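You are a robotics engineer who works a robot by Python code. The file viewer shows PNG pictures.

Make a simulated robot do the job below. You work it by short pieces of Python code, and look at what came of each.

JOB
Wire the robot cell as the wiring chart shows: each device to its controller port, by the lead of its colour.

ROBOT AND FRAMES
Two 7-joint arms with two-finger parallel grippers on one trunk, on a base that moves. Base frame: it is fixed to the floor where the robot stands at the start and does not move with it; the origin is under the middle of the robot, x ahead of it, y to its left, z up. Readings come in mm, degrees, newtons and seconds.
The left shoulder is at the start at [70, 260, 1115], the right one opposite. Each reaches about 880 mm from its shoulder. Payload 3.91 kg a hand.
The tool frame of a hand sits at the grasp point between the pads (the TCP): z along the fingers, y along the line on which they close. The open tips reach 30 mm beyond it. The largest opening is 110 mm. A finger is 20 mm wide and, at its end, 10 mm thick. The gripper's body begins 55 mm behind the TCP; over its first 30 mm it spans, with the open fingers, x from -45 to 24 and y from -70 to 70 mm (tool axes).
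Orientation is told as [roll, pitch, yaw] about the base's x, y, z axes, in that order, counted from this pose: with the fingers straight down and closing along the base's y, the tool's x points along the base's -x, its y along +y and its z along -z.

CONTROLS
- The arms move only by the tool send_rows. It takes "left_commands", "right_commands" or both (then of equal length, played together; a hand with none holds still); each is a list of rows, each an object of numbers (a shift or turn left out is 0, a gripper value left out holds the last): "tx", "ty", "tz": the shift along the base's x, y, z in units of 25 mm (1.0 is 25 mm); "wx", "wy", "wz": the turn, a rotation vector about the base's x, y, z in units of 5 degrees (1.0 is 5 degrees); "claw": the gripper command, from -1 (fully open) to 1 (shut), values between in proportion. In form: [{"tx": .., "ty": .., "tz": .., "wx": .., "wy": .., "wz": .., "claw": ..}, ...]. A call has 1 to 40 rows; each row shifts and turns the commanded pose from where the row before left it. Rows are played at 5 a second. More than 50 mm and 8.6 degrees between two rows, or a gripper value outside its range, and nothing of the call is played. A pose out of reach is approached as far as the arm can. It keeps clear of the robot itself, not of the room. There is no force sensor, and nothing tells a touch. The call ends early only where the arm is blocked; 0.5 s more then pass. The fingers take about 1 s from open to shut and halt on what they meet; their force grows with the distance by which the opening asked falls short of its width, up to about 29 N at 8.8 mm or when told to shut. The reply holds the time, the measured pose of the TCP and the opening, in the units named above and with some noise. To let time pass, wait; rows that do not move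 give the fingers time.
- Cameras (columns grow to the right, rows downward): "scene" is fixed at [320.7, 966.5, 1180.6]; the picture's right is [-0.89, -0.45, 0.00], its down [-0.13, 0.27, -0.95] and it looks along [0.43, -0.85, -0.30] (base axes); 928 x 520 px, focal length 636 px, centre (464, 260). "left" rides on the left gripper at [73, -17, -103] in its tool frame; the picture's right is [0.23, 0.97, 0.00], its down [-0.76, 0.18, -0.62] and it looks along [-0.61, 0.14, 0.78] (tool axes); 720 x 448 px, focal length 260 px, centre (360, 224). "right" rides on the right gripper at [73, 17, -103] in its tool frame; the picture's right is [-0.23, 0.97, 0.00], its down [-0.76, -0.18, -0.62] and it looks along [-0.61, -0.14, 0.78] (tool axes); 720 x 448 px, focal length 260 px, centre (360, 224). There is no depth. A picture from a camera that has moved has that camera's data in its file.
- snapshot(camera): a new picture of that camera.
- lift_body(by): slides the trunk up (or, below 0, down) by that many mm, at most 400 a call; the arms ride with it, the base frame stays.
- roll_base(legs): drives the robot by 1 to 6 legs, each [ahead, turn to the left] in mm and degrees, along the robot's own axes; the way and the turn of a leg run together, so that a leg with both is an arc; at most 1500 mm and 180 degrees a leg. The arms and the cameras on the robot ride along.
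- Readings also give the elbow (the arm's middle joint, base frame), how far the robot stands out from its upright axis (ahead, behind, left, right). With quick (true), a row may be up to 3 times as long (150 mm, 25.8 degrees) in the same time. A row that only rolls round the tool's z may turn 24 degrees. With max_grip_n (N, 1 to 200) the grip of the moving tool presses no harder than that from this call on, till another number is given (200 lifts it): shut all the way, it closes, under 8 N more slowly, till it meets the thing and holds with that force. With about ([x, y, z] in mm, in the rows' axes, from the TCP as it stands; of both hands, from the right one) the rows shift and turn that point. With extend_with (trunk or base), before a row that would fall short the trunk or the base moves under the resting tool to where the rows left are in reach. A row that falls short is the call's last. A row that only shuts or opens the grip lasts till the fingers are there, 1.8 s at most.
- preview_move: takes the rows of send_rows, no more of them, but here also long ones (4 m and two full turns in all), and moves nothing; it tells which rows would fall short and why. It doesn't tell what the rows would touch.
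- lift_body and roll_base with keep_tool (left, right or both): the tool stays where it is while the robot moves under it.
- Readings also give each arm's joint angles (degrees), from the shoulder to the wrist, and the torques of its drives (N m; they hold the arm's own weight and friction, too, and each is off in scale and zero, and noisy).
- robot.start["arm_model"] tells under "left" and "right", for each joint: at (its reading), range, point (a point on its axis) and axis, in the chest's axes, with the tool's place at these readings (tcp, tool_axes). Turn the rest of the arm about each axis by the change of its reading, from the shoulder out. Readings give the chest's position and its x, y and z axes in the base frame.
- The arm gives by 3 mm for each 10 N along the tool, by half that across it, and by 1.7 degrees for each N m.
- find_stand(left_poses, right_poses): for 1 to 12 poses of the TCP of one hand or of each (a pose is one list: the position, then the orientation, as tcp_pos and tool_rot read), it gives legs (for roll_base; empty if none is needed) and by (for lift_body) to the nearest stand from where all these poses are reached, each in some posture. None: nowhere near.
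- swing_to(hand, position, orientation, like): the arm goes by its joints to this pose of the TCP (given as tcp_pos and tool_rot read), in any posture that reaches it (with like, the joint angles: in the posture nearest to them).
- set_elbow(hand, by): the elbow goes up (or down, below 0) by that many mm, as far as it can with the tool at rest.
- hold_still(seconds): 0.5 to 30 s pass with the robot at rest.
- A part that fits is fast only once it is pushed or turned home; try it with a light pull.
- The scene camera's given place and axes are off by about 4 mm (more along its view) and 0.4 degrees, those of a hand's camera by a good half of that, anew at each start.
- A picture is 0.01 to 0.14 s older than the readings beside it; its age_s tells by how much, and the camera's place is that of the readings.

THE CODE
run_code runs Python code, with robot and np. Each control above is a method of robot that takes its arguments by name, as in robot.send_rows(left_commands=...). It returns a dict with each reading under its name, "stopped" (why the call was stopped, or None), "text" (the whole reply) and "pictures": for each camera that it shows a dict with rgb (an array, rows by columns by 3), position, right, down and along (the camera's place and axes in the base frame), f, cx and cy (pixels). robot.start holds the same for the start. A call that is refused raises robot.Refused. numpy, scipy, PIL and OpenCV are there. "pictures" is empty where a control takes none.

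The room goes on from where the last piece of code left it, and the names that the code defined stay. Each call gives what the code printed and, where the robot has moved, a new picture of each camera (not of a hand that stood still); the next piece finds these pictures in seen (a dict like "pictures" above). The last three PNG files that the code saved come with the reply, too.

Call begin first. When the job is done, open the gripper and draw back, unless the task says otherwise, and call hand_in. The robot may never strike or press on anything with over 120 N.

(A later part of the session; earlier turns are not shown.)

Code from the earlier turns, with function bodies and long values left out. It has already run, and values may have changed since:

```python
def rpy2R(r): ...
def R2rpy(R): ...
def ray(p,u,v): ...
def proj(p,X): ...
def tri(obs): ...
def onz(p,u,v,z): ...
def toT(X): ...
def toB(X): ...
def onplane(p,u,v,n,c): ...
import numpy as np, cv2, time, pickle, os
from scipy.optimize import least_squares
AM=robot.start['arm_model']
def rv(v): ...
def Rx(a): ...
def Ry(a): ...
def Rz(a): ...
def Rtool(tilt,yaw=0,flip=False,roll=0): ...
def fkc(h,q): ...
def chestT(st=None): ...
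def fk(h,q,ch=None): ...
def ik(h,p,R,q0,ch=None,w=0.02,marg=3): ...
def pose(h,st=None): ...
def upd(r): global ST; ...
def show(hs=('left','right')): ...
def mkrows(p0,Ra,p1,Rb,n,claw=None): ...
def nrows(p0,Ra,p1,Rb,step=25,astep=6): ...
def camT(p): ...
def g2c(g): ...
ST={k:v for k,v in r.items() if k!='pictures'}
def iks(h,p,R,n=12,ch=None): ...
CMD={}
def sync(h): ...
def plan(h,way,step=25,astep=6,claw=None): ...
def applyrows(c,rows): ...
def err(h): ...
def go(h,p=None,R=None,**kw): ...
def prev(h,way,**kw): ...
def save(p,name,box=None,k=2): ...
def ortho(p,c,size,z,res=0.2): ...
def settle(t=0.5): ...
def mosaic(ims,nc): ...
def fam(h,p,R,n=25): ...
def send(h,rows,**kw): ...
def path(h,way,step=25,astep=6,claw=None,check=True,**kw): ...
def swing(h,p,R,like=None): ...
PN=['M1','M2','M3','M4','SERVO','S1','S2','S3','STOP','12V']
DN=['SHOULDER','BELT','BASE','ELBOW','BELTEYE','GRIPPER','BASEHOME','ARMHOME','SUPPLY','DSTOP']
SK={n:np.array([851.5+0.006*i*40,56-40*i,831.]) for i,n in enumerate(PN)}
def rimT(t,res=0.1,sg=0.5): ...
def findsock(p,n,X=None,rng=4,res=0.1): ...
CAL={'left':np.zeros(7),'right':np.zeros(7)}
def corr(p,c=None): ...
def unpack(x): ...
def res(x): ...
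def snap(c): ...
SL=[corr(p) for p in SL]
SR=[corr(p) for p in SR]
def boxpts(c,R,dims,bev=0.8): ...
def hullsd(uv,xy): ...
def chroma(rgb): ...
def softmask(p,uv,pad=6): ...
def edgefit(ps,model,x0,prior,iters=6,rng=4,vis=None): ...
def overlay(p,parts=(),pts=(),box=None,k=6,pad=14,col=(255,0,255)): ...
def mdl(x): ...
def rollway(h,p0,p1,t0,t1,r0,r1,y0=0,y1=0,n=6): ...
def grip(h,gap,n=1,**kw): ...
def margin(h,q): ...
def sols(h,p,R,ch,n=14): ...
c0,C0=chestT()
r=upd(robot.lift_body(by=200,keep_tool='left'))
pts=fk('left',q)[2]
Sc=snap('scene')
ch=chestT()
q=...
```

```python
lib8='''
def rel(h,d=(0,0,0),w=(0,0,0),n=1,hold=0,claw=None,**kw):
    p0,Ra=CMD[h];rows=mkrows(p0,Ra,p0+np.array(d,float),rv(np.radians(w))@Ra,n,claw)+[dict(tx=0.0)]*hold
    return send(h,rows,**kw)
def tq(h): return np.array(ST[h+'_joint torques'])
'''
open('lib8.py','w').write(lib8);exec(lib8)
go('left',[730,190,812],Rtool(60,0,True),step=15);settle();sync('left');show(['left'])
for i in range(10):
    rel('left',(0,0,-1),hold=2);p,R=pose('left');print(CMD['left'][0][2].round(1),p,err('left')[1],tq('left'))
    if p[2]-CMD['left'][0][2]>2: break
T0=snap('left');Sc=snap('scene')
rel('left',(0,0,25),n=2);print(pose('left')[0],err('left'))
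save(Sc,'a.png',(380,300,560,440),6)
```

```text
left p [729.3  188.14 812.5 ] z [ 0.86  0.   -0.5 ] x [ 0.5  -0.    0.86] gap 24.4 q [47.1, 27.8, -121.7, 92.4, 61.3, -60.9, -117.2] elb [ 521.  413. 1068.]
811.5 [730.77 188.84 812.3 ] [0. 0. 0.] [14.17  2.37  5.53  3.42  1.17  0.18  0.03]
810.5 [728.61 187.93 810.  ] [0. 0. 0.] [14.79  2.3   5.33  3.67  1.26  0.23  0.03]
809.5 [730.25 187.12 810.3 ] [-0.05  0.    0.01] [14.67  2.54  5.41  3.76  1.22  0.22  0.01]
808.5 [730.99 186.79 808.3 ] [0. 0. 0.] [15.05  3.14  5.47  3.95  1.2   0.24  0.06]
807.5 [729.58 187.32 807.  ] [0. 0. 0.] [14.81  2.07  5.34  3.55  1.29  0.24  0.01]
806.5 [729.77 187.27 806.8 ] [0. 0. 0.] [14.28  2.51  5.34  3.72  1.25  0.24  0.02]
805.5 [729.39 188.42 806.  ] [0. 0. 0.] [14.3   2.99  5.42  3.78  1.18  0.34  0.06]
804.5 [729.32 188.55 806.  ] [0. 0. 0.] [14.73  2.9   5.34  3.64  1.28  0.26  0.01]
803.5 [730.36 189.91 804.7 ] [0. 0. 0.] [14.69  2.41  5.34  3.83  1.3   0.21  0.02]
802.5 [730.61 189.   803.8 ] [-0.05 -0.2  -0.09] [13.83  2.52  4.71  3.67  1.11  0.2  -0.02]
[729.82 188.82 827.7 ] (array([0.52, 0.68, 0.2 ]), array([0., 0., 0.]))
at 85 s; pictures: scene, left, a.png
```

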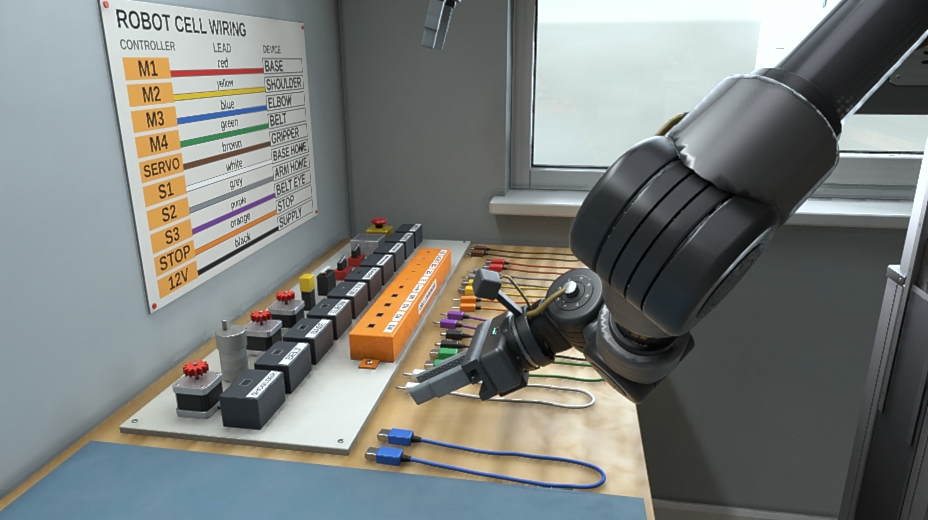

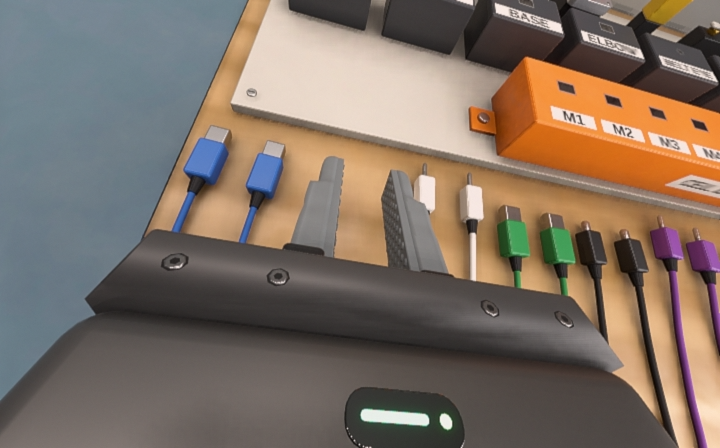

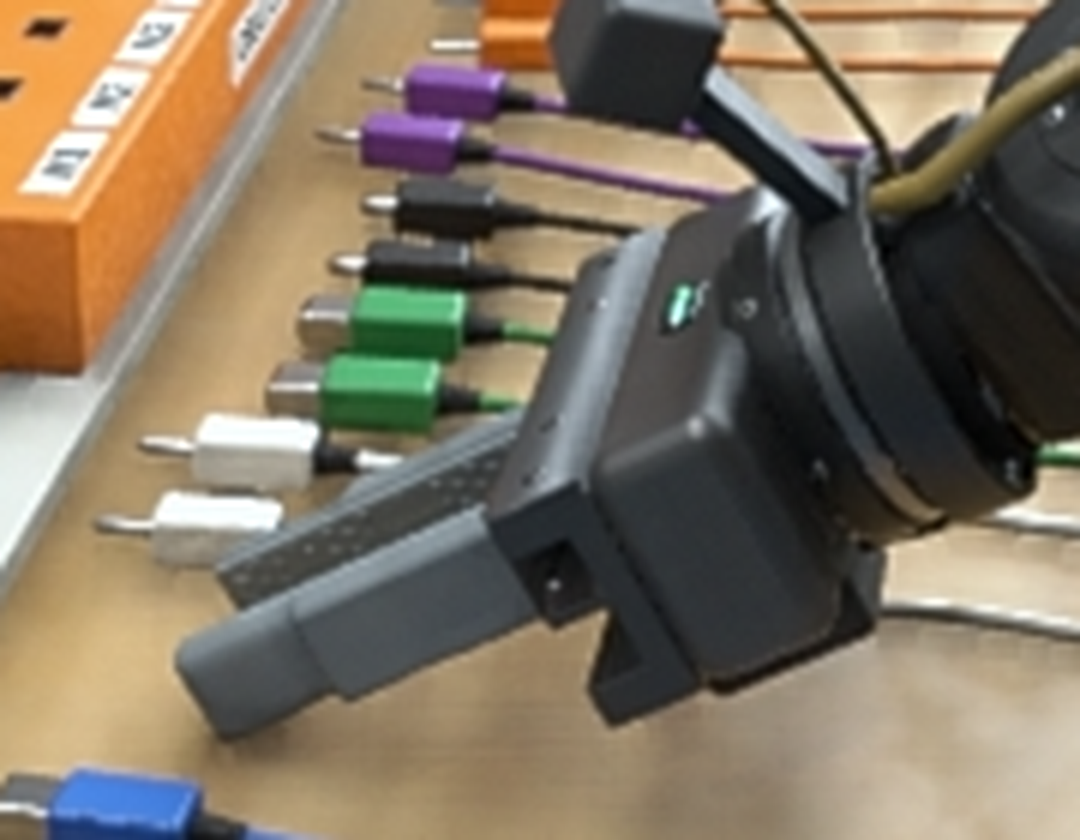

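```python
lib9='''
def locate(p,skip=(),thr=0.55,maxd=300,prior=1.5,verbose=False):
    ob=[]
    for n in SK:
        if n in skip or np.linalg.norm(SK[n]-p['position'])>maxd: continue
        o=findsock(p,n,rng=4.5)
        if o and o[2]>thr: ob.append((n,o[1]))
    def mk(x):
        q=dict(p);q['position']=p['position']+x[:3];R=rv(np.radians(x[3:]))
        for k in('right','down','along'): q[k]=R@p[k]
        return q
    def f(x):
        q=mk(x);return np.r_[np.ravel([(proj(q,SK[n])-uv)/0.25 for n,uv in ob]),x[:3]/prior,x[3:]/0.06]
    o=least_squares(f,np.zeros(6),loss='soft_l1')
    q=mk(o.x);q['shift']=o.x;q['ob']=ob
    if verbose: print([n for n,_ in ob],o.x,'res',np.abs(o.fun[:2*len(ob)]).mean()*0.25 if ob else None)
    return q
'''
open('lib9.py','w').write(lib9);exec(lib9)
go('left',[760,72,860],Rtool(60,0,True));settle()
rec=[]
for d in ([0,0,0],[0,0,0],[0,.5,0],[0,.5,0],[0,.5,0],[0,-.5,0],[0,-.5,0],[.5,0,0],[.5,0,0],[-.5,0,0],[0,0,-.5],[0,0,-.5],[0,0,.5]):
    rel('left',d,hold=2);p=snap('left');q=locate(p)
    rec.append(q)
    print(d,len(q['ob']),'cmd',CMD['left'][0]-rec[0]['cmd'][0],'read',pose('left')[0]-CMD['left'][0],'vis',pose('left')[0]+q['shift'][:3]-CMD['left'][0])
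```

```text
[0, 0, 0] 7 cmd [0. 0. 0.] read [-0.62 -2.21 -0.7 ] vis [-2.86 -0.54 -1.23]
[0, 0, 0] 7 cmd [0. 0. 0.] read [-0.59 -2.11 -0.7 ] vis [-2.8  -0.36 -1.22]
[0, 0.5, 0] 7 cmd [0.  0.5 0. ] read [-0.46 -1.5  -1.  ] vis [-2.39  0.1  -1.49]
[0, 0.5, 0] 7 cmd [0. 1. 0.] read [-0.46 -2.   -1.1 ] vis [-2.47 -0.38 -1.51]
[0, 0.5, 0] 7 cmd [0.  1.5 0. ] read [-1.38 -0.34 -1.3 ] vis [-4.24  1.79 -2.56]
[0, -0.5, 0] 7 cmd [0. 1. 0.] read [0.59 1.13 0.8 ] vis [-0.76  3.47 -0.32]
[0, -0.5, 0] 4 cmd [0.  0.5 0. ] read [ 0.17  0.61 -0.1 ] vis [-2.12  1.61 -2.13]
[0.5, 0, 0] 4 cmd [0.5 0.5 0. ] read [-0.17  0.77 -0.1 ] vis [-2.54  1.82 -2.07]
[0.5, 0, 0] 7 cmd [1.  0.5 0. ] read [0.83 0.21 0.1 ] vis [-2.09  1.12 -0.88]
[-0.5, 0, 0] 7 cmd [0.5 0.5 0. ] read [-0.21 -0.06  1.  ] vis [-2.94  2.29  0.3 ]
[0, 0, -0.5] 7 cmd [ 0.5  0.5 -0.5] read [-0.21 -0.06  1.5 ] vis [-2.88  2.19  0.82]
[0, 0, -0.5] 3 cmd [ 0.5  0.5 -1. ] read [ 0.39 -0.13  0.9 ] vis [-1.99  1.41 -1.07]
[0, 0, 0.5] 0 cmd [ 0.5  0.5 -0.5] read [-1.7  -1.17  0.3 ] vis [-1.7  -1.17  0.3 ]
at 96 s; pictures: scene, left
```

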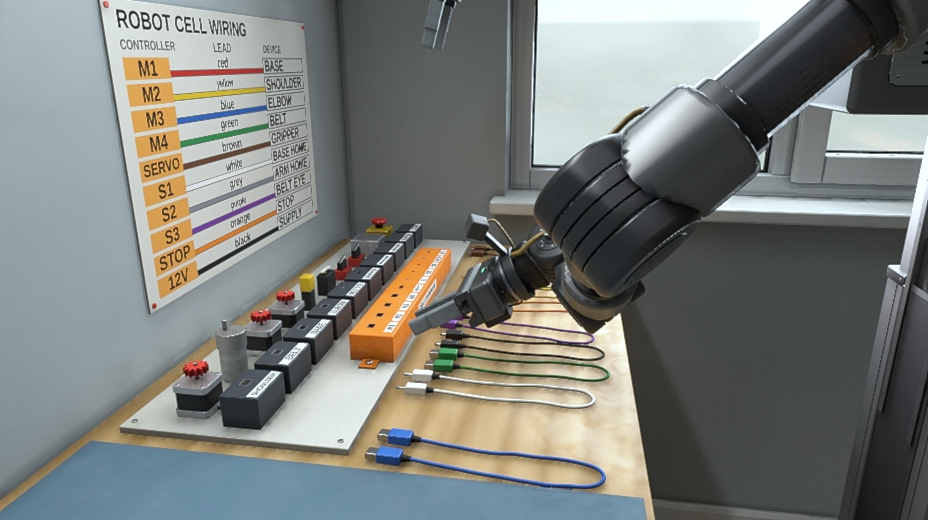

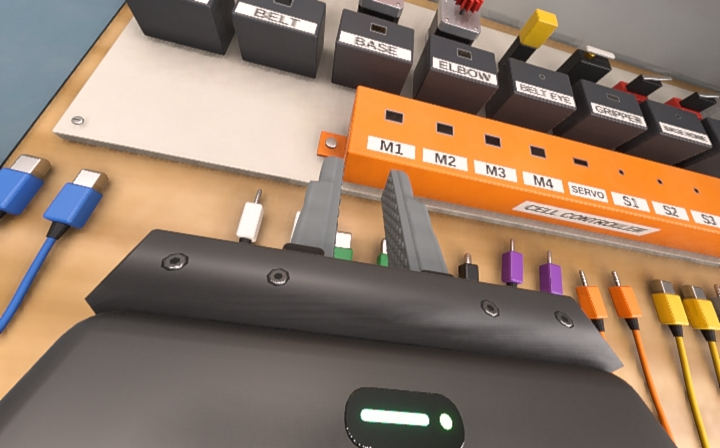

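```python
def track(a,b,c,w=22):
    A=cv2.cvtColor(a['rgb'],cv2.COLOR_RGB2GRAY);B=cv2.cvtColor(b['rgb'],cv2.COLOR_RGB2GRAY)
    p0=np.float32(c).reshape(-1,1,2)
    p1,st,e=cv2.calcOpticalFlowPyrLK(A,B,p0,None,winSize=(w,w),maxLevel=2)
    return (p1-p0).reshape(-1,2)
X=np.array([828,0,829.8]);c=proj(rec[0],X)
for q in rec:
    d=track(rec[0],q,[c])[0]
    a=dict(rec[0]);a['position']=rec[0]['position']+q['cmd'][0]-rec[0]['cmd'][0]
    b=dict(rec[0]);b['position']=rec[0]['position']+q['tool'][0]-rec[0]['tool'][0]
    print('seen',d,'by cmd',proj(a,X)-c,'by reading',proj(b,X)-c, q['age_s'])
```

```text
seen [0. 0.] by cmd [ 0. -0.] by reading [ 0. -0.] 0.1
seen [0.09 0.08] by cmd [ 0. -0.] by reading [0.12 0.06] 0.102
seen [1.4  0.31] by cmd [0.63 0.15] by reading [1.77 0.3 ] 0.104
seen [1.6  0.26] by cmd [1.27 0.3 ] by reading [1.85 0.22] 0.106
seen [ 2.39 -1.15] by cmd [1.9  0.45] by reading [ 4.68 -0.34] 0.109
seen [3.1  0.38] by cmd [1.27 0.3 ] by reading [4.36 3.84] 0.111
seen [1.55 0.62] by cmd [0.63 0.15] by reading [3.76 2.36] 0.113
seen [1.82 0.71] by cmd [0.66 0.72] by reading [3.97 2.59] 0.115
seen [1.59 2.8 ] by cmd [0.68 1.29] by reading [3.19 4.29] 0.118
seen [1.49 1.64] by cmd [0.66 0.72] by reading [2.07 3.16] 0.087
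seen [1.46 1.76] by cmd [1.05 0.31] by reading [2.07 3.16] 0.089
seen [2.31 1.02] by cmd [ 1.44 -0.09] by reading [2.86 2.96] 0.091
seen [1.13 0.45] by cmd [1.05 0.31] by reading [1.52 0.2 ] 0.093
at 96 s; pictures: none, as the robot has not moved
```

```python
lib10='''
BODY={'sq':(25,15.6,11.6),'flat':(25,15.6,11.6),'jack':(25,11.6,11.6),'bar':(25,11.6,11.6)}
TIPL={'sq':12.,'flat':9.,'jack':13.,'bar':10.}
ZP=787.0
LEADT=dict(red='sq',yellow='sq',blue='sq',green='sq',brown='flat',white='jack',grey='jack',purple='jack',orange='jack',black='bar')
def fitplug(ps,t,c,yaw=0,z=None,vis=None,rng=4,zs=0.3):
    m=lambda x:[boxpts(x[:3],Rz(x[3]),BODY[t])]
    x,e,n=edgefit(ps,m,[c[0],c[1],ZP if z is None else z,yaw],[8,8,zs,10],rng=rng,iters=7,vis=vis)
    return x,e,n,m(x)
def pickpose(x,a=60,back=0.5,zt=804.3):
    """TCP pose for a plug with body centre x[:2], yaw x[3]"""
    R=Rtool(a,x[3],True);ax=Rz(x[3])[:,0]
    ca,sa=np.cos(np.radians(a)),np.sin(np.radians(a))
    p=np.array([x[0],x[1],0])-ax*(back+30*sa-10*ca);p[2]=zt+(30*ca+10*sa)-23.66
    return p,R
'''
open('lib10.py','w').write(lib10);exec(lib10)
x,e,n,m=fitplug([SL[6],SR[7]],'sq',[746,72]);print(x,e,n)
pp,RR=pickpose(x);print(pp)
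go('left',pp+[-8,0,24],RR,step=15,claw=g2c(30));settle()
p=snap('left');x2,e,n,m=fitplug([p],'sq',x[:2],x[3]);print(x2,e,n,err('left'))
q=locate(p,verbose=True)
save(overlay(p,m,box=(260,100,480,290),k=5),'a.png',k=1)
```

```text
[745.64  73.09 786.91   1.14] 0.19260625655136282 133
[724.17  72.66 804.3 ]
[749.2   72.19 786.98   1.36] 0.12914256741818136 54 (array([ 2.43,  0.77, -0.2 ]), array([0.2 , 0.2 , 0.01]))
[] [0. 0. 0. 0. 0. 0.] res None
at 98 s; pictures: scene, left, a.png
```

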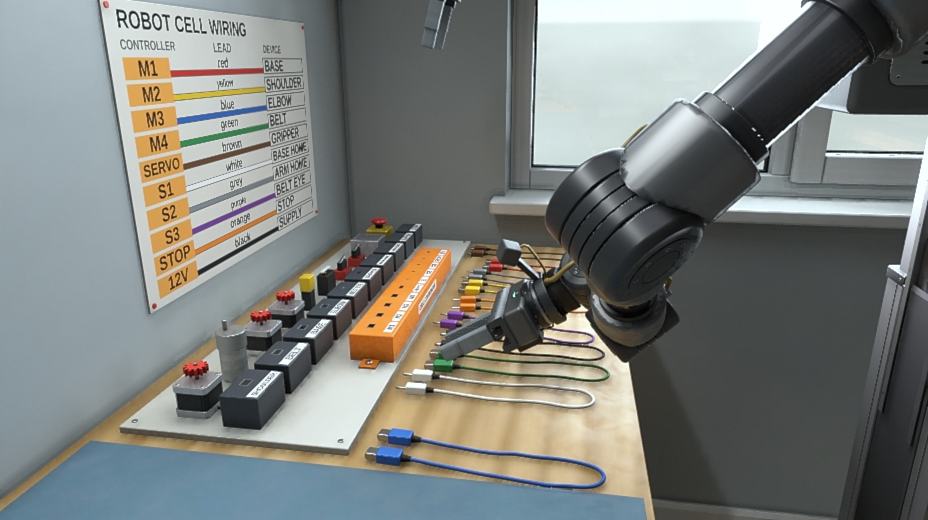

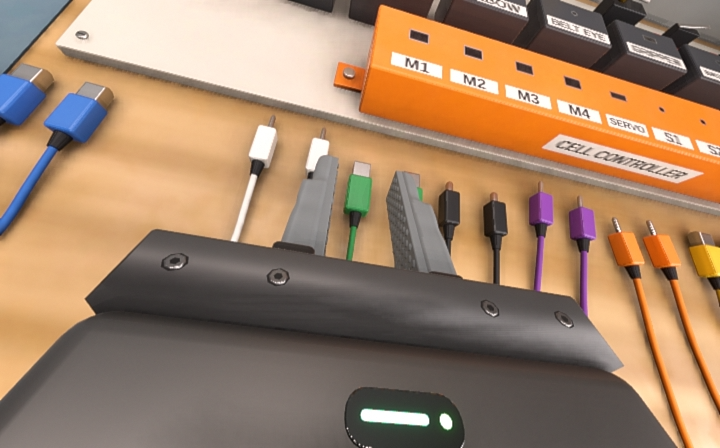

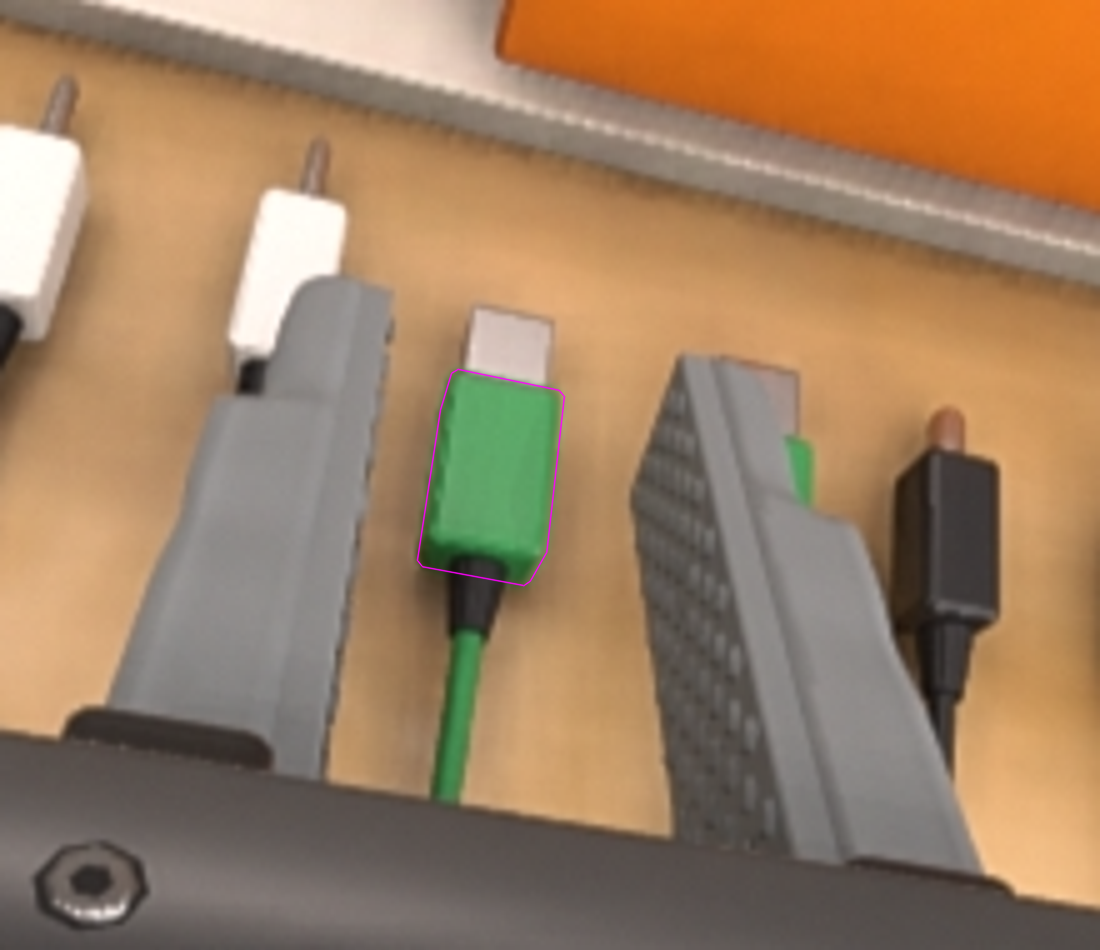

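```python
lib11='''
def grid(g):
    o={};R=Rz(g[3])
    for i,n in enumerate(PN): o[n]=np.array([g[0],g[1],g[2]])+R@np.array([0,-40.*i,0])
    for i,n in enumerate(DN): o[n]=np.array([g[0],g[1],g[2]])+R@np.array([g[4],g[5]-80.*i,g[6]])
    return o
def detect(p,skip=(),thr=0.6,rng=7,maxd=290):
    ob=[]
    for n in SK:
        if n in skip or np.linalg.norm(SK[n]-p['position'])>maxd: continue
        o=findsock(p,n,rng=rng)
        if o and o[2]>thr: ob.append((n,o[1]))
    return ob
def bundle(VW):
    from scipy.sparse import lil_matrix
    nv=len(VW)
    def f(x):
        c={'left':np.r_[x[:6],0],'right':np.r_[x[6:12],0]};G=grid(x[12:19]);r=[]
        for k,(p,ob) in enumerate(VW):
            q=corr(p,c[p['hand']]);q['position']=q['position']+x[19+3*k:22+3*k]
            r+=[(proj(q,G[n])-uv)/0.3 for n,uv in ob]
        return np.r_[np.ravel(r),x[:12]/np.array([2.5,2.5,2.5,.3,.3,.3]*2),x[19:]/0.6]
    x0=np.r_[CAL['left'][:6],CAL['right'][:6],GR,np.zeros(3*nv)]
    o=least_squares(f,x0,loss='soft_l1')
    n=2*sum(len(ob) for _,ob in VW)
    return o.x,np.median(abs(o.fun[:n]))*0.3
'''
open('lib11.py','w').write(lib11);exec(lib11)
GR=np.array([851.6,54.6,829.8,0.33,92,180,0])
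VW=[(w,detect(w)) for w in SR[1:]+SL+[corr(rec[i]) for i in (0,5,9,12)]+[p]]
VW=[w for w in VW if len(w[1])>=2]
print([len(w[1]) for w in VW])
x,e=bundle(VW);print(x[:6],x[6:12],x[12:19],e);print(x[19:].reshape(-1,3))
```

```text
[9, 5, 4, 9, 14, 12, 7, 6, 3, 3, 2, 8, 10, 11, 4, 5, 5, 5, 5, 3]
[-1.8   1.37  1.48 -0.02 -0.22 -0.08] [-0.84  0.72  1.4  -0.11 -0.07 -0.01] [852.51  53.34 830.89   0.3   91.91 179.99  -0.  ] 0.07377455336364847
[[ 0.9  -0.22  0.26]
 [-0.01 -0.58  0.31]
 [ 0.03  0.2  -0.64]
 [ 0.68 -0.02  1.59]
 [-0.31  0.3   0.39]
 [-0.16  0.06 -0.27]
 [-0.14  0.74  0.3 ]
 [-0.11 -0.51 -0.6 ]
 [-0.43 -0.28 -1.06]
 [-0.75  0.78 -0.14]
 [ 0.01 -0.3  -0.51]
 [ 0.46 -0.46 -0.43]
 [ 0.5  -0.04  0.22]
 [ 0.34 -0.14 -0.2 ]
 [-0.12  0.37  0.61]
 [ 0.08 -0.31  0.75]
 [ 0.9   0.38  0.24]
 [-0.24  0.32  0.49]
 [-1.43  0.44 -0.36]
 [-0.22 -0.46 -0.47]]
at 98 s; pictures: none, as the robot has not moved
```

```python
CAL['left']=np.r_[x[:6],0];CAL['right']=np.r_[x[6:12],0];GR=x[12:19].copy();SK.update(grid(GR));ZS=GR[2];ZP=788.0
SL=[corr(w) for w in SL];SR=[corr(w) for w in SR]
print(fitplug([SL[6],SR[7]],'sq',[746,72],zs=3)[:3])
p=corr(p);x2,e,n,m=fitplug([p],'sq',[747,72],1);print(x2,e,n)
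q=locate(p,thr=0.45,verbose=True);x3=fitplug([q],'sq',[747,72],1)[0];print(x3)
pp,RR=pickpose(x2);print(pp)
path('left',[(pp+[0,0,18],RR)],claw=g2c(24))
path('left',[(pp,RR)],step=6);settle();p=snap('left');print(pose('left')[0],err('left'),tq('left'))
x4,e,n,m=fitplug([p],'sq',x2[:2],x2[3]);print(x4,e,n)
save(overlay(p,m,box=(260,100,480,290),k=5),'a.png',k=1)
```

```text
(array([746.72,  72.34, 786.63,   1.17]), 0.17124323030851912, 131)
[746.96  73.08 787.96   1.11] 0.13991372284643128 52
['M1', 'M2', 'M3', 'M4', 'SERVO'] [-0.26 -0.43 -0.43  0.01  0.   -0.02] res 0.05785822314199578
[746.45  72.7  787.95   1.  ]
[725.49  72.66 804.3 ]
[726.4   72.65 805.2 ] (array([ 0.91, -0.01,  0.9 ]), array([-0.31,  0.19, -0.03])) [15.35 -1.29  5.45  3.77  1.09  0.32  0.02]
[746.65  73.58 787.99   0.71] 0.1265430060736589 59
at 101 s; pictures: scene, left, a.png
```

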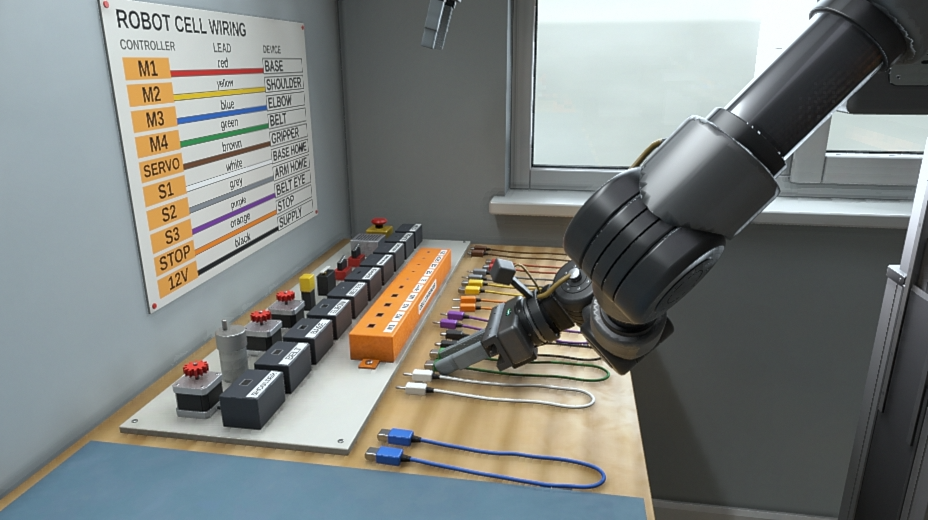

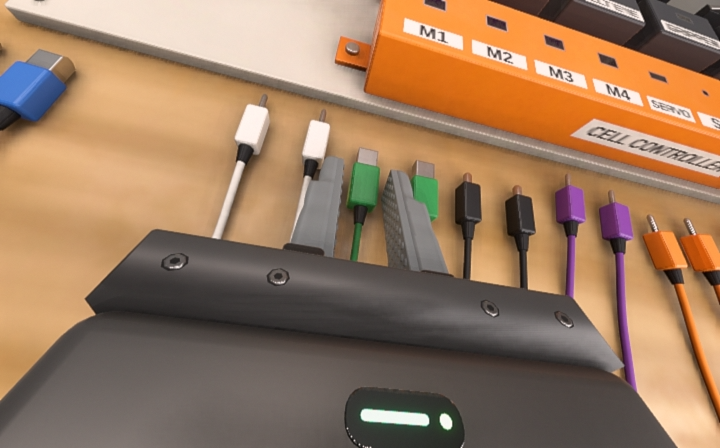

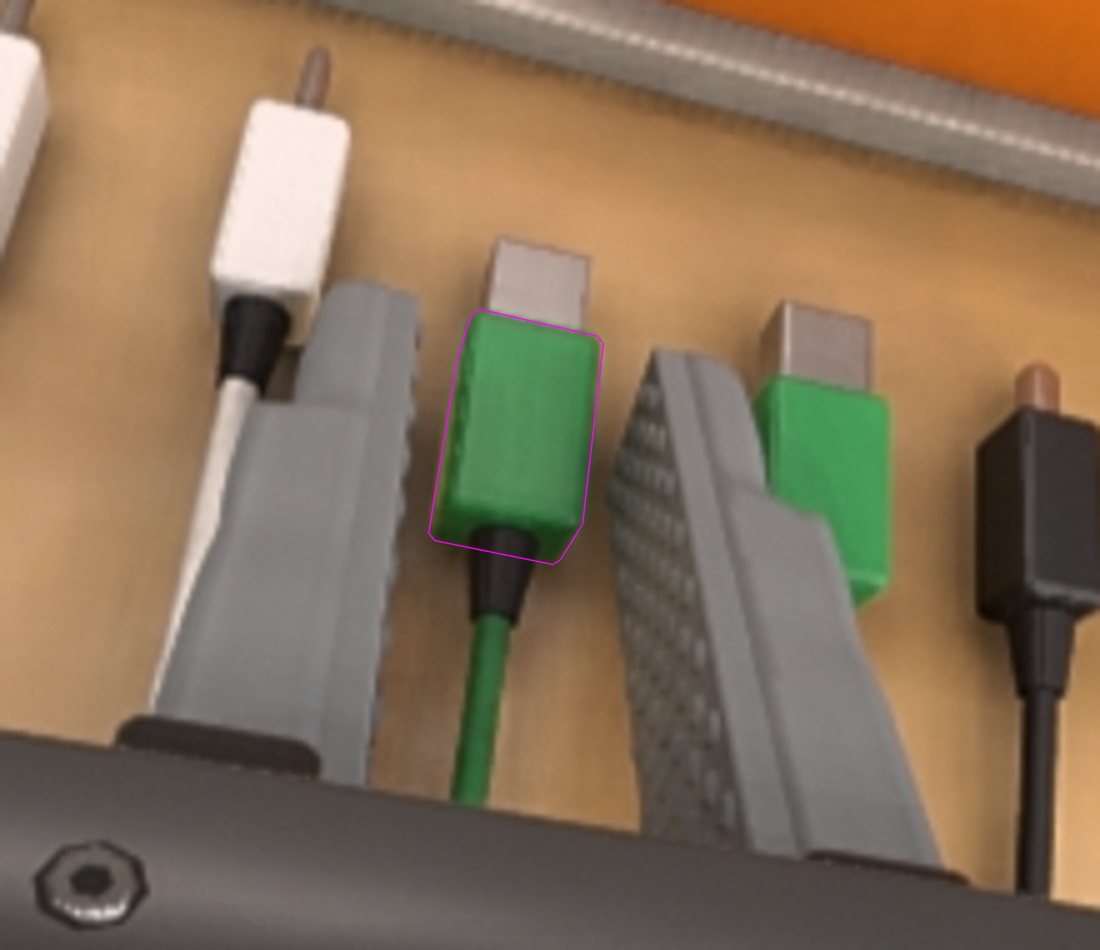

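```python
rel('left',(-0.3,0.4,-0.8),hold=2);print(pose('left')[0],err('left'))
send('left',[dict(claw=1.0)]);settle();P1=snap('left');print(ST['left_finger_gap'],pose('left')[0],err('left'))
x5,e,n,m=fitplug([P1],'sq',x4[:2],x4[3]);print(x5,e,n)
rel('left',(0,0,40),n=4);settle();P2=snap('left');print(ST['left_finger_gap'])
bx=(310,120,420,250)
save(mosaic([overlay(P1,m,box=bx,k=7),overlay(P2,[],box=bx,k=7)],2),'a.png',k=1)
```

```text
[725.87  74.69 803.8 ] (array([0.68, 1.63, 0.3 ]), array([-0.19, -0.3 ,  0.15]))
15.2 [725.62  74.56 803.7 ] (array([0.43, 1.49, 0.2 ]), array([-0.19, -0.3 ,  0.15]))
[745.04  73.27 788.     5.26] 0.3398189211723037 52
15.2
at 104 s; pictures: scene, left, a.png
```

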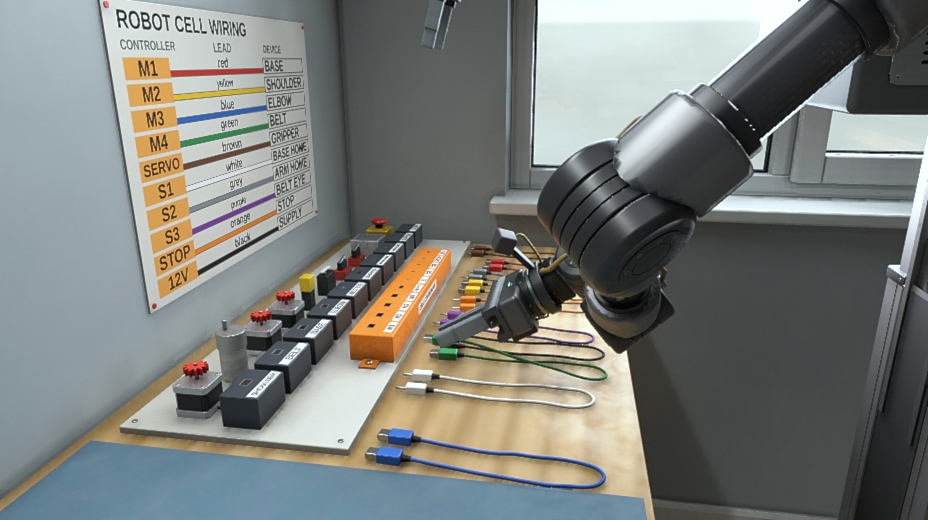

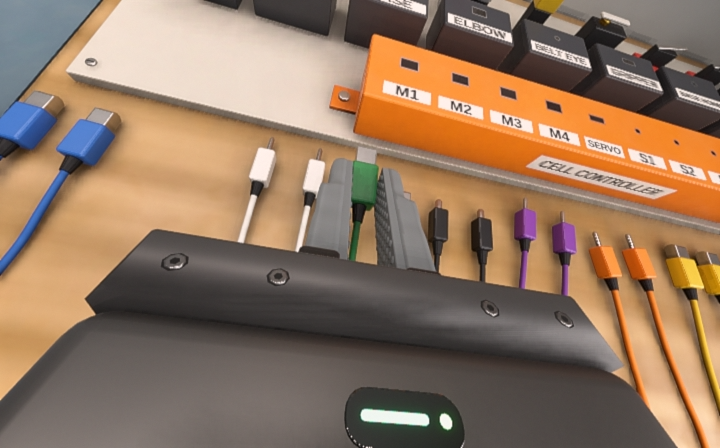

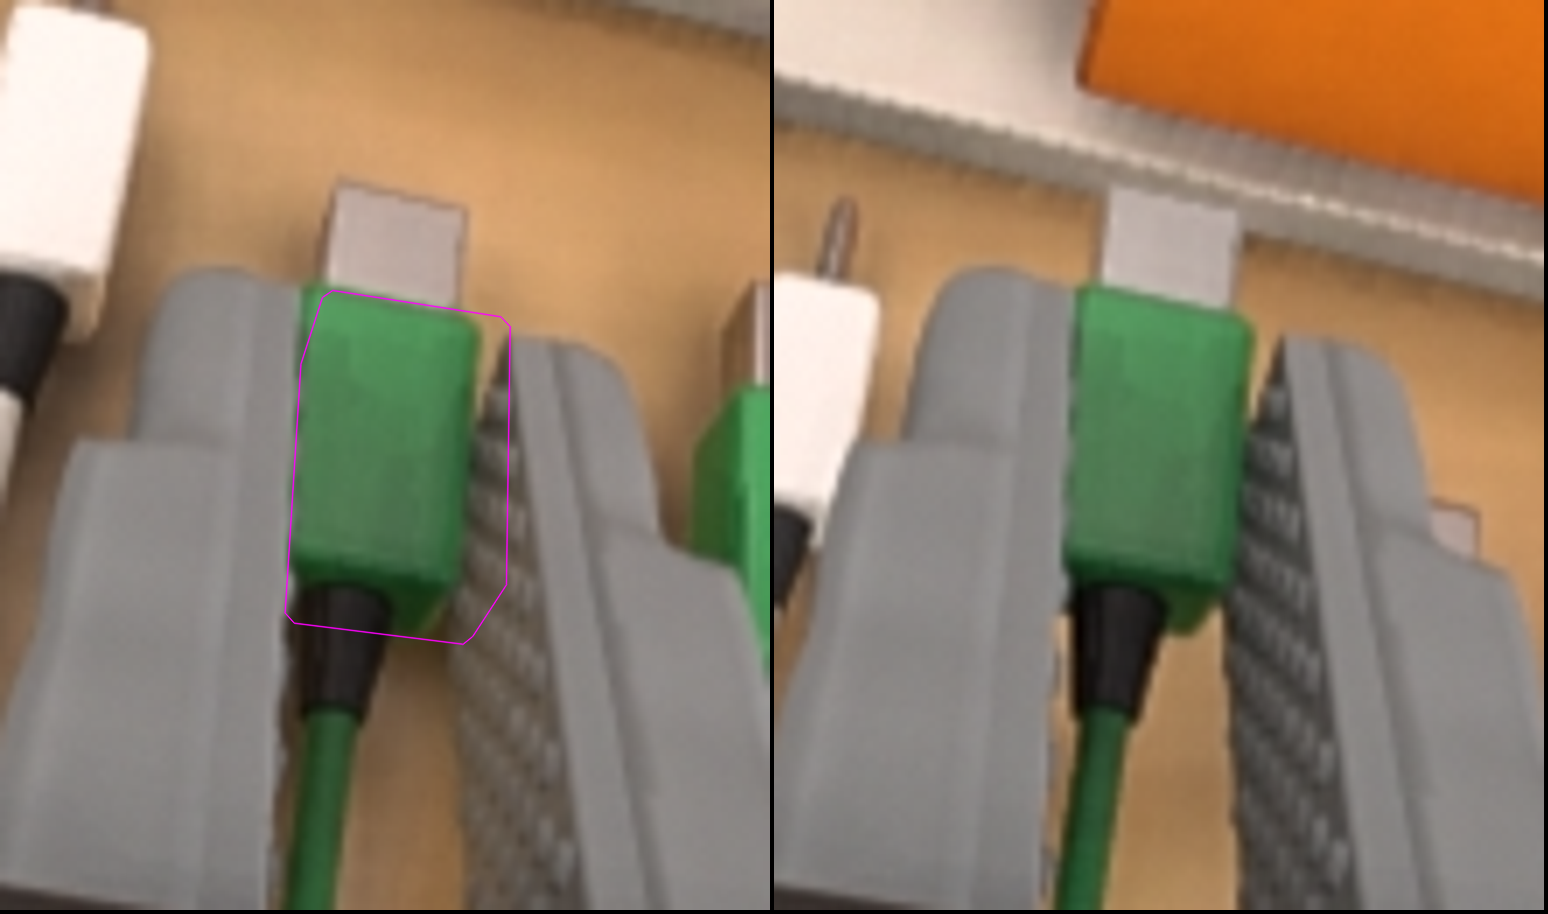

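```python
lib12='''
TIPW={'sq':(12,8),'flat':(12,4.5),'jack':(3.5,3.5),'bar':(5.5,5.5)}
def tippts(c,R,t,L=None,W=None):
    L=TIPL[t] if L is None else L;W=TIPW[t] if W is None else W
    if t in('sq','flat'): return boxpts(c+R[:,0]*(12.5+L/2-1),R,(L+2,W[0],W[1]),0.3)
    r=W[0]/2;P=[];an=np.linspace(0,2*np.pi,12,endpoint=False)
    for s,rr in ((11,r),(12.5+L-r,r),(12.5+L-r*0.5,r*0.87),(12.5+L-r*0.13,r*0.5)): P+=[[s,rr*np.cos(a),rr*np.sin(a)] for a in an]
    P.append([12.5+L,0,0])
    return np.array(P)@R.T+c
def plugparts(c,R,t): return [tippts(c,R,t),boxpts(c,R,BODY[t])]
'''
open('lib12.py','w').write(lib12);exec(lib12)
ims=[]
pl=locate(p,thr=0.45,verbose=True)
for t,c0,ps in (('sq',[746.6,73,788,1],[pl,SL[6]]),('sq',[755.5,-260,788,0],[SR[8],SR[9]]),('jack',[768,104,788,0],[pl,SL[6]]),('bar',[751.5,7,788,0],[pl,SL[6]]),('flat',[782,-454,788,0],[SR[9],SR[2]])):
    ps=[locate(w,thr=0.5) for w in ps]
    x=fitplug(ps,t,c0[:2],c0[3],zs=1.5)[0]
    m=lambda y:[tippts(x[:3],Rz(x[3]),t,y[0],(y[1],TIPW[t][1])),boxpts(x[:3],Rz(x[3]),BODY[t])]
    y,e,n=edgefit(ps,m,[TIPL[t],TIPW[t][0]],[3,1],rng=3);print(t,x,y,e)
    ims+=[overlay(w,m(y),k=5,pad=6) for w in ps]
save(mosaic(ims,5),'a.png',k=1)
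```

```text
['M2', 'M3', 'M4', 'SERVO'] [-0.21 -0.77 -0.32  0.01  0.   -0.01] res 0.026857537663943276
sq [746.25  72.86 787.8    0.83] [11.24 10.62] 0.2123081892926073
sq [ 755.45 -261.37  787.36    0.66] [11.07 11.17] 0.2038335153513588
jack [768.06 104.41 787.4    0.88] [13.    1.51] 0.1297717201607142
bar [751.57   6.92 787.04  -0.47] [10.    5.42] 0.18697803203398192
flat [ 781.45 -454.79  786.02    1.1 ] [ 9.39 12.51] 0.25300592760012214
at 104 s; pictures: none, as the robot has not moved
```

View /workdir/runs/start0/a.png

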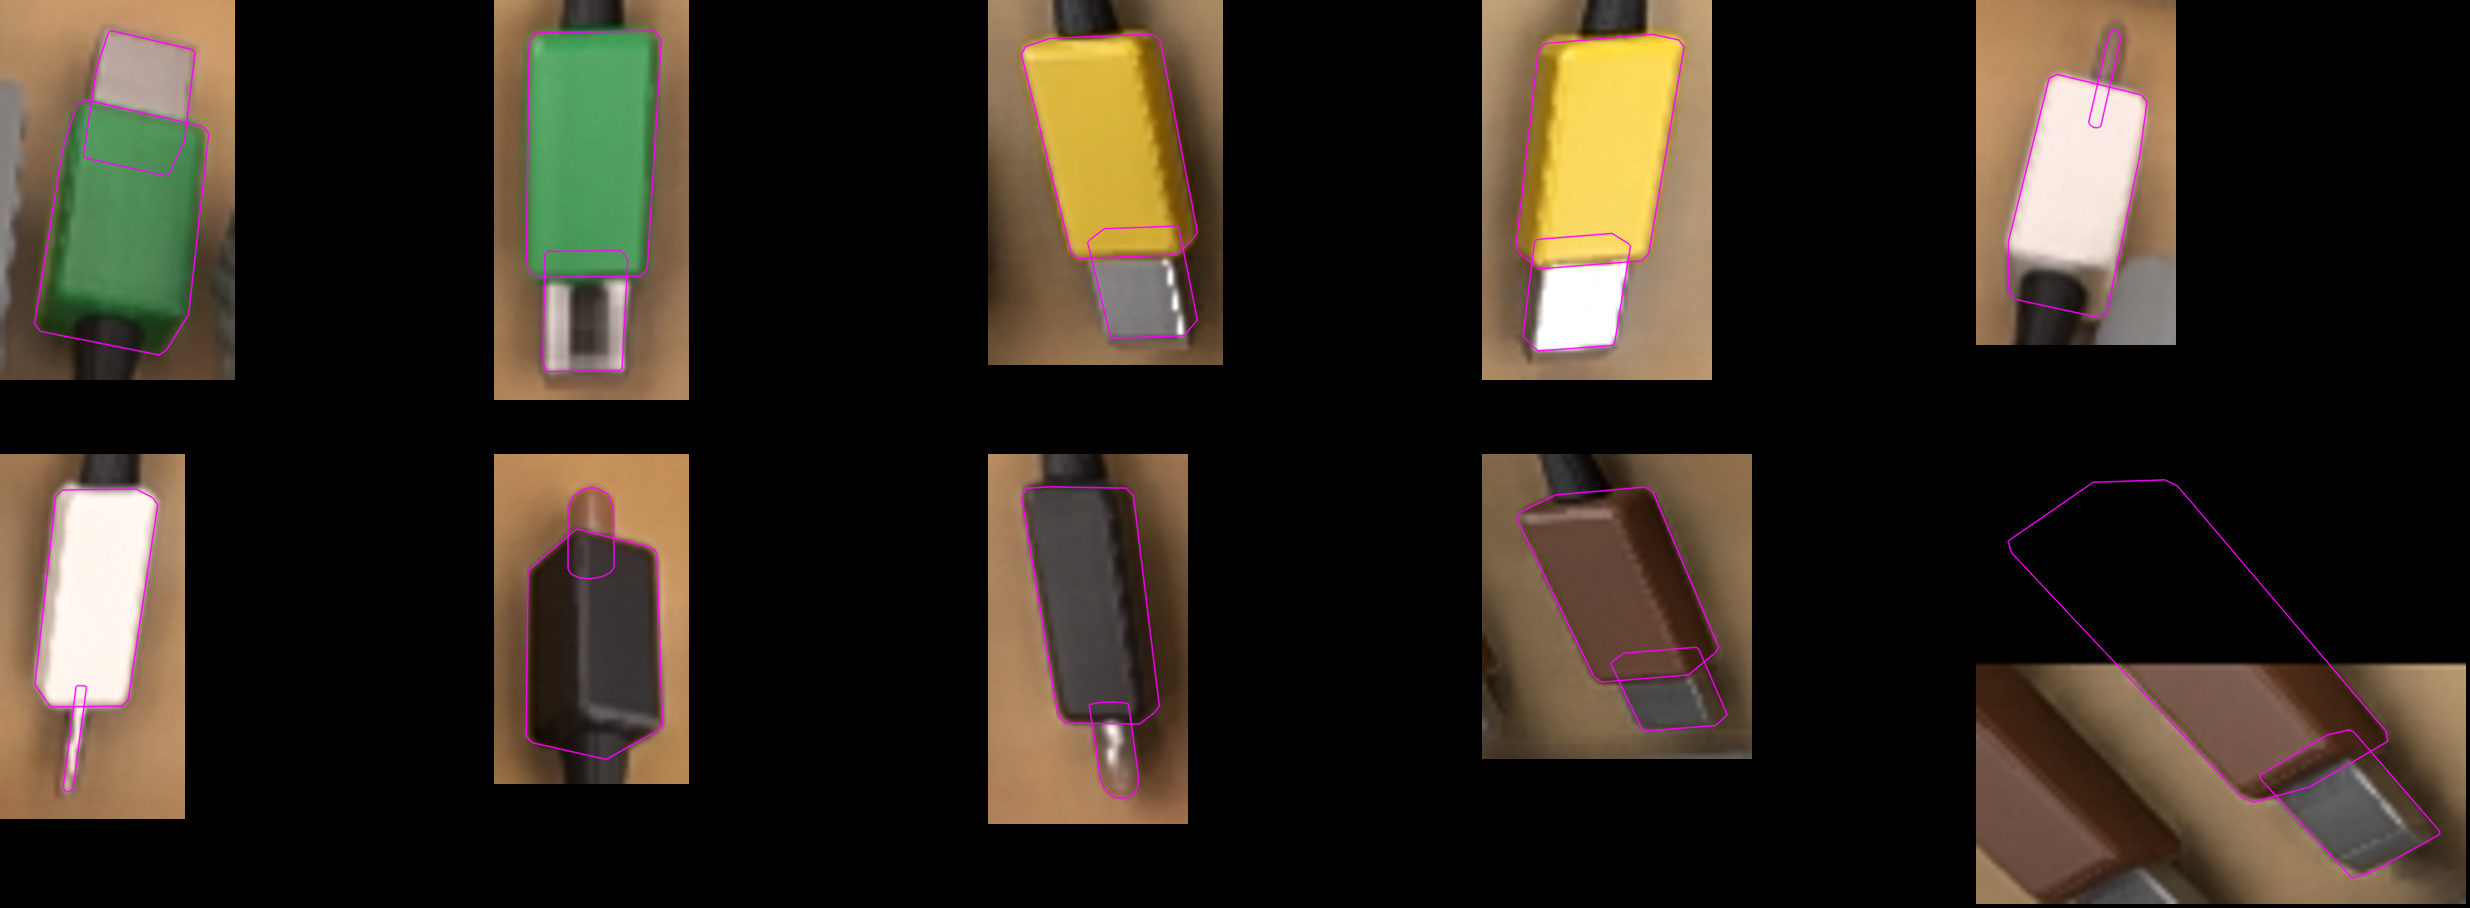

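```python
lib13='''
TIPL.update(sq=12.7,flat=9.5,jack=13.,bar=10.);TIPW.update(sq=(11.4,7.6));ZP=787.5
_tip0=tippts
def tippts(c,R,t,L=None,W=None):
    if t in('sq','flat'):
        L=TIPL[t];w,h=np.array(TIPW[t])/2;P=[]
        for s,d in ((11,0),(12.5+L-1.5,0),(12.5+L,0.7)): P+=[[s,a*(w-d),b*(h-d)] for a in(-1,1) for b in(-1,1)]
        return np.array(P)@R.T+c
    return _tip0(c,R,t,L,W)
def toolof(p):
    """tool pose belonging to a (possibly located) picture"""
    t,R=p['tool'];s=p.get('shift',np.zeros(6));dR=rv(np.radians(s[3:]))
    c0=p['position']-s[:3]
    return p['position']+dR@(t-c0),dR@R
HELD={}
def heldworld(h,tool):
    t,R=tool;H=HELD[h];return t+R@H['c'],R@H['R']
def heldtip(h,tool):
    c,R=heldworld(h,tool);return c+R[:,0]*(12.5+TIPL[HELD[h]['t']])
YC={'left':0.0,'right':0.0}
def sethold(h,p,t,x,ysig=1.0):
    """p: picture with closed fingers, plug still on the bench, x: its fitted place before"""
    tp,R=toolof(p)
    ax=np.cross(R[:,1],[0,0,1]);ax/=np.linalg.norm(ax)
    if ax@R[:,2]<0: ax=-ax
    yy=R[:,1]*np.sign(np.cross([0,0,1],ax)@R[:,1]);Rp=np.stack([ax,yy,np.cross(ax,yy)],1)
    c=np.array([x[0],x[1],ZP]);c=c+R[:,1]*(YC[h]-(c-tp)@R[:,1])
    m=lambda y:plugparts(c+ax*y[0]+R[:,1]*y[1],Rp,t)
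    uv=proj(p,c+ax*2)
    y,e,n=edgefit([p],m,[0,0],[3,ysig],rng=2.5,vis=lambda p,q:q[1]<uv[1]-4)
    c=c+ax*y[0]+R[:,1]*y[1]
    HELD[h]=dict(t=t,c=R.T@(c-tp),R=R.T@Rp)
    return y,e,n
'''
open('lib13.py','w').write(lib13);exec(lib13)
P1l=locate(P1,thr=0.45,verbose=True)
print(sethold('left',P1l,'sq',[746.4,72.8]),HELD['left'])
ims=[overlay(w,plugparts(*heldworld('left',toolof(w)),'sq'),box=(335,135,400,225),k=8) for w in (P1l,P2)]
save(mosaic(ims,2),'b.png',k=1)
def inspose(h,tip,yaw=0):
    """tool pose that puts the held tip at 'tip', pointing down, camera toward the robot"""
    Rp=Rz(yaw)@np.array([[0,0,-1.],[0,-1,0],[-1,0,0]]).T
    Rp=Rz(yaw)@np.stack([[0,0,-1.],[0,-1,0],[-1,0,0]],1)
    H=HELD[h];R=Rp@H['R'].T
    return np.array(tip,float)-R@(H['c']+H['R'][:,0]*(12.5+TIPL[H['t']])),R
pi,Ri=inspose('left',SK['BELT']+[0,0,20]);print(pi,Ri)
print(prev('left',[([740,85,900],Rtool(55,0,True))]+rollway('left',[740,85,900],[830,130,940],55,35,180,0)+[(pi+[0,0,30],Ri),(pi-[0,0,33],Ri)],astep=8))
```

```text
['M2', 'M3', 'M4', 'SERVO'] [ 1.16 -1.21  1.38 -0.01 -0.01  0.01] res 0.03554626155156271
(array([ 0.94, -0.46]), 0.32363226179285154, 46) {'t': 'sq', 'c': array([-5.12, -0.46, 26.54]), 'R': array([[ 0.5 , -0.  ,  0.87],
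       [ 0.  , -1.  , -0.  ],
       [ 0.87,  0.  , -0.5 ]])}
[926.31 154.27 896.61] [[-0.87  0.    0.5 ]
 [ 0.    1.   -0.  ]
 [-0.5  -0.   -0.87]]
every row is in reach
at 104 s; pictures: scene, b.png
```

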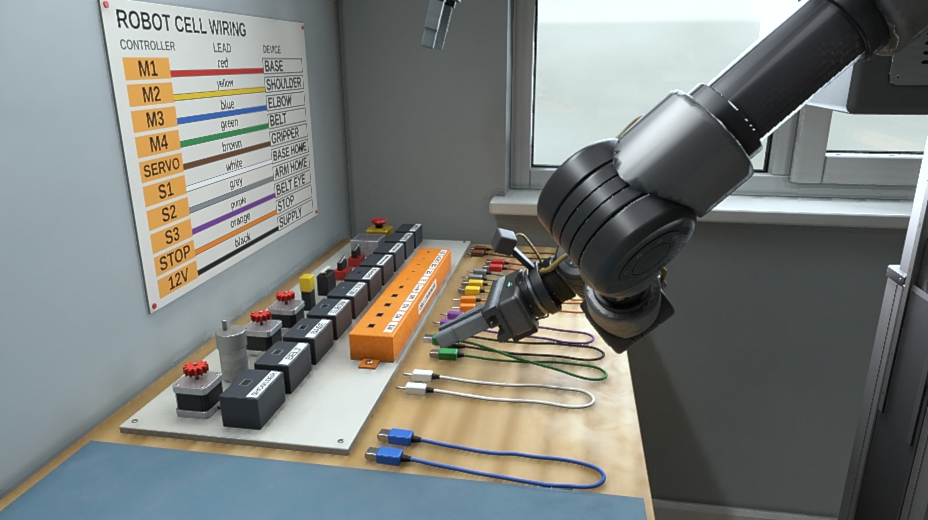

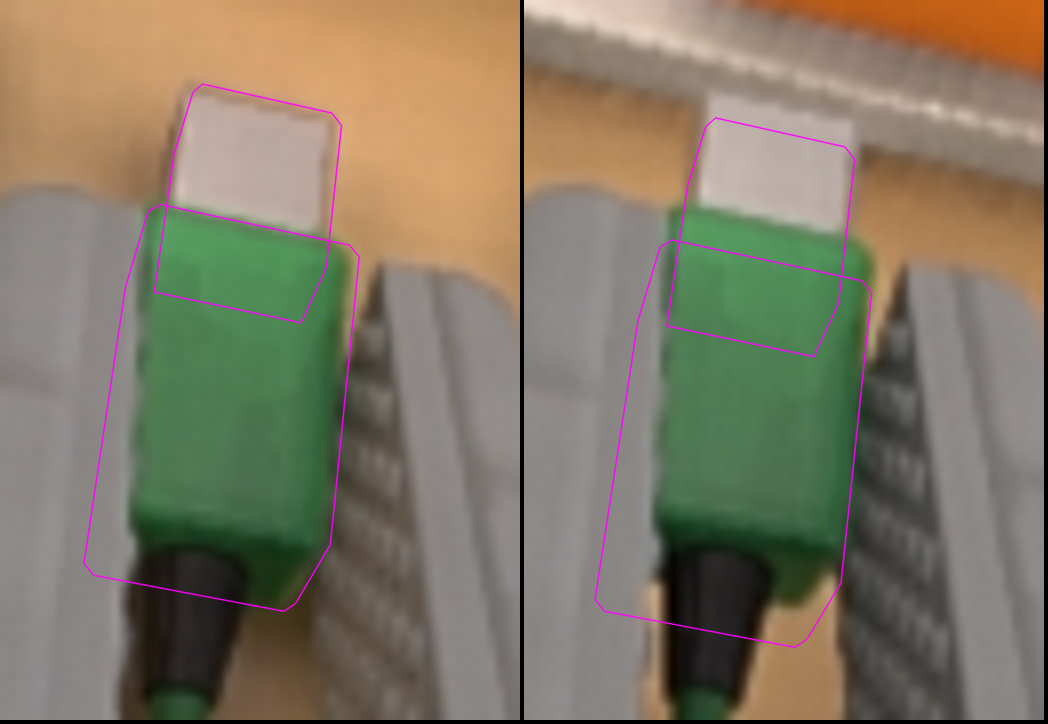

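```python
for w in [P1,P2,p,T0]+rec[:6]+SL[:3]:
    t,R=w['tool'];raw=w['raw'];print(R.T@(raw['position']-t),R.T@raw['along']*100)
print(toolof(P1l)[0],P1['tool'][0],P1l['position']-P1['position'])
for w in SR[:3]:
    t,R=w['tool'];raw=w['raw'];print(R.T@(raw['position']-t),R.T@raw['along']*100)
```

```text
[  71.15  -17.58 -104.07] [-60.73  14.25  78.17]
[  73.36  -17.05 -102.23] [-60.82  14.21  78.1 ]
[  72.01  -17.79 -104.1 ] [-60.64  14.07  78.27]
[  71.85  -16.85 -103.64] [-60.6   14.23  78.27]
[  72.89  -18.23 -102.76] [-60.7   14.28  78.19]
[  72.87  -18.14 -102.78] [-60.7   14.28  78.19]
[  72.79  -18.03 -103.13] [-60.66  14.24  78.21]
[  72.79  -18.03 -103.13] [-60.67  14.23  78.2 ]
[  74.09  -15.99 -103.26] [-60.78  14.17  78.13]
[  70.78  -15.12 -103.62] [-60.76  14.24  78.14]
[  72.61  -17.87 -102.92] [-60.56  14.08  78.33]
[  71.66  -16.19 -103.25] [-60.65  14.06  78.25]
[  73.93  -15.42 -104.61] [-60.88  14.1   78.06]
[726.8   73.33 805.09] [725.62  74.56 803.7 ] [ 1.16 -1.21  1.38]
[  73.66   18.59 -101.94] [-60.8  -13.89  78.17]
[  73.57   19.03 -102.93] [-60.62 -14.37  78.22]
[  73.02   17.83 -101.51] [-60.8  -14.25  78.1 ]
at 104 s; pictures: none, as the robot has not moved
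```

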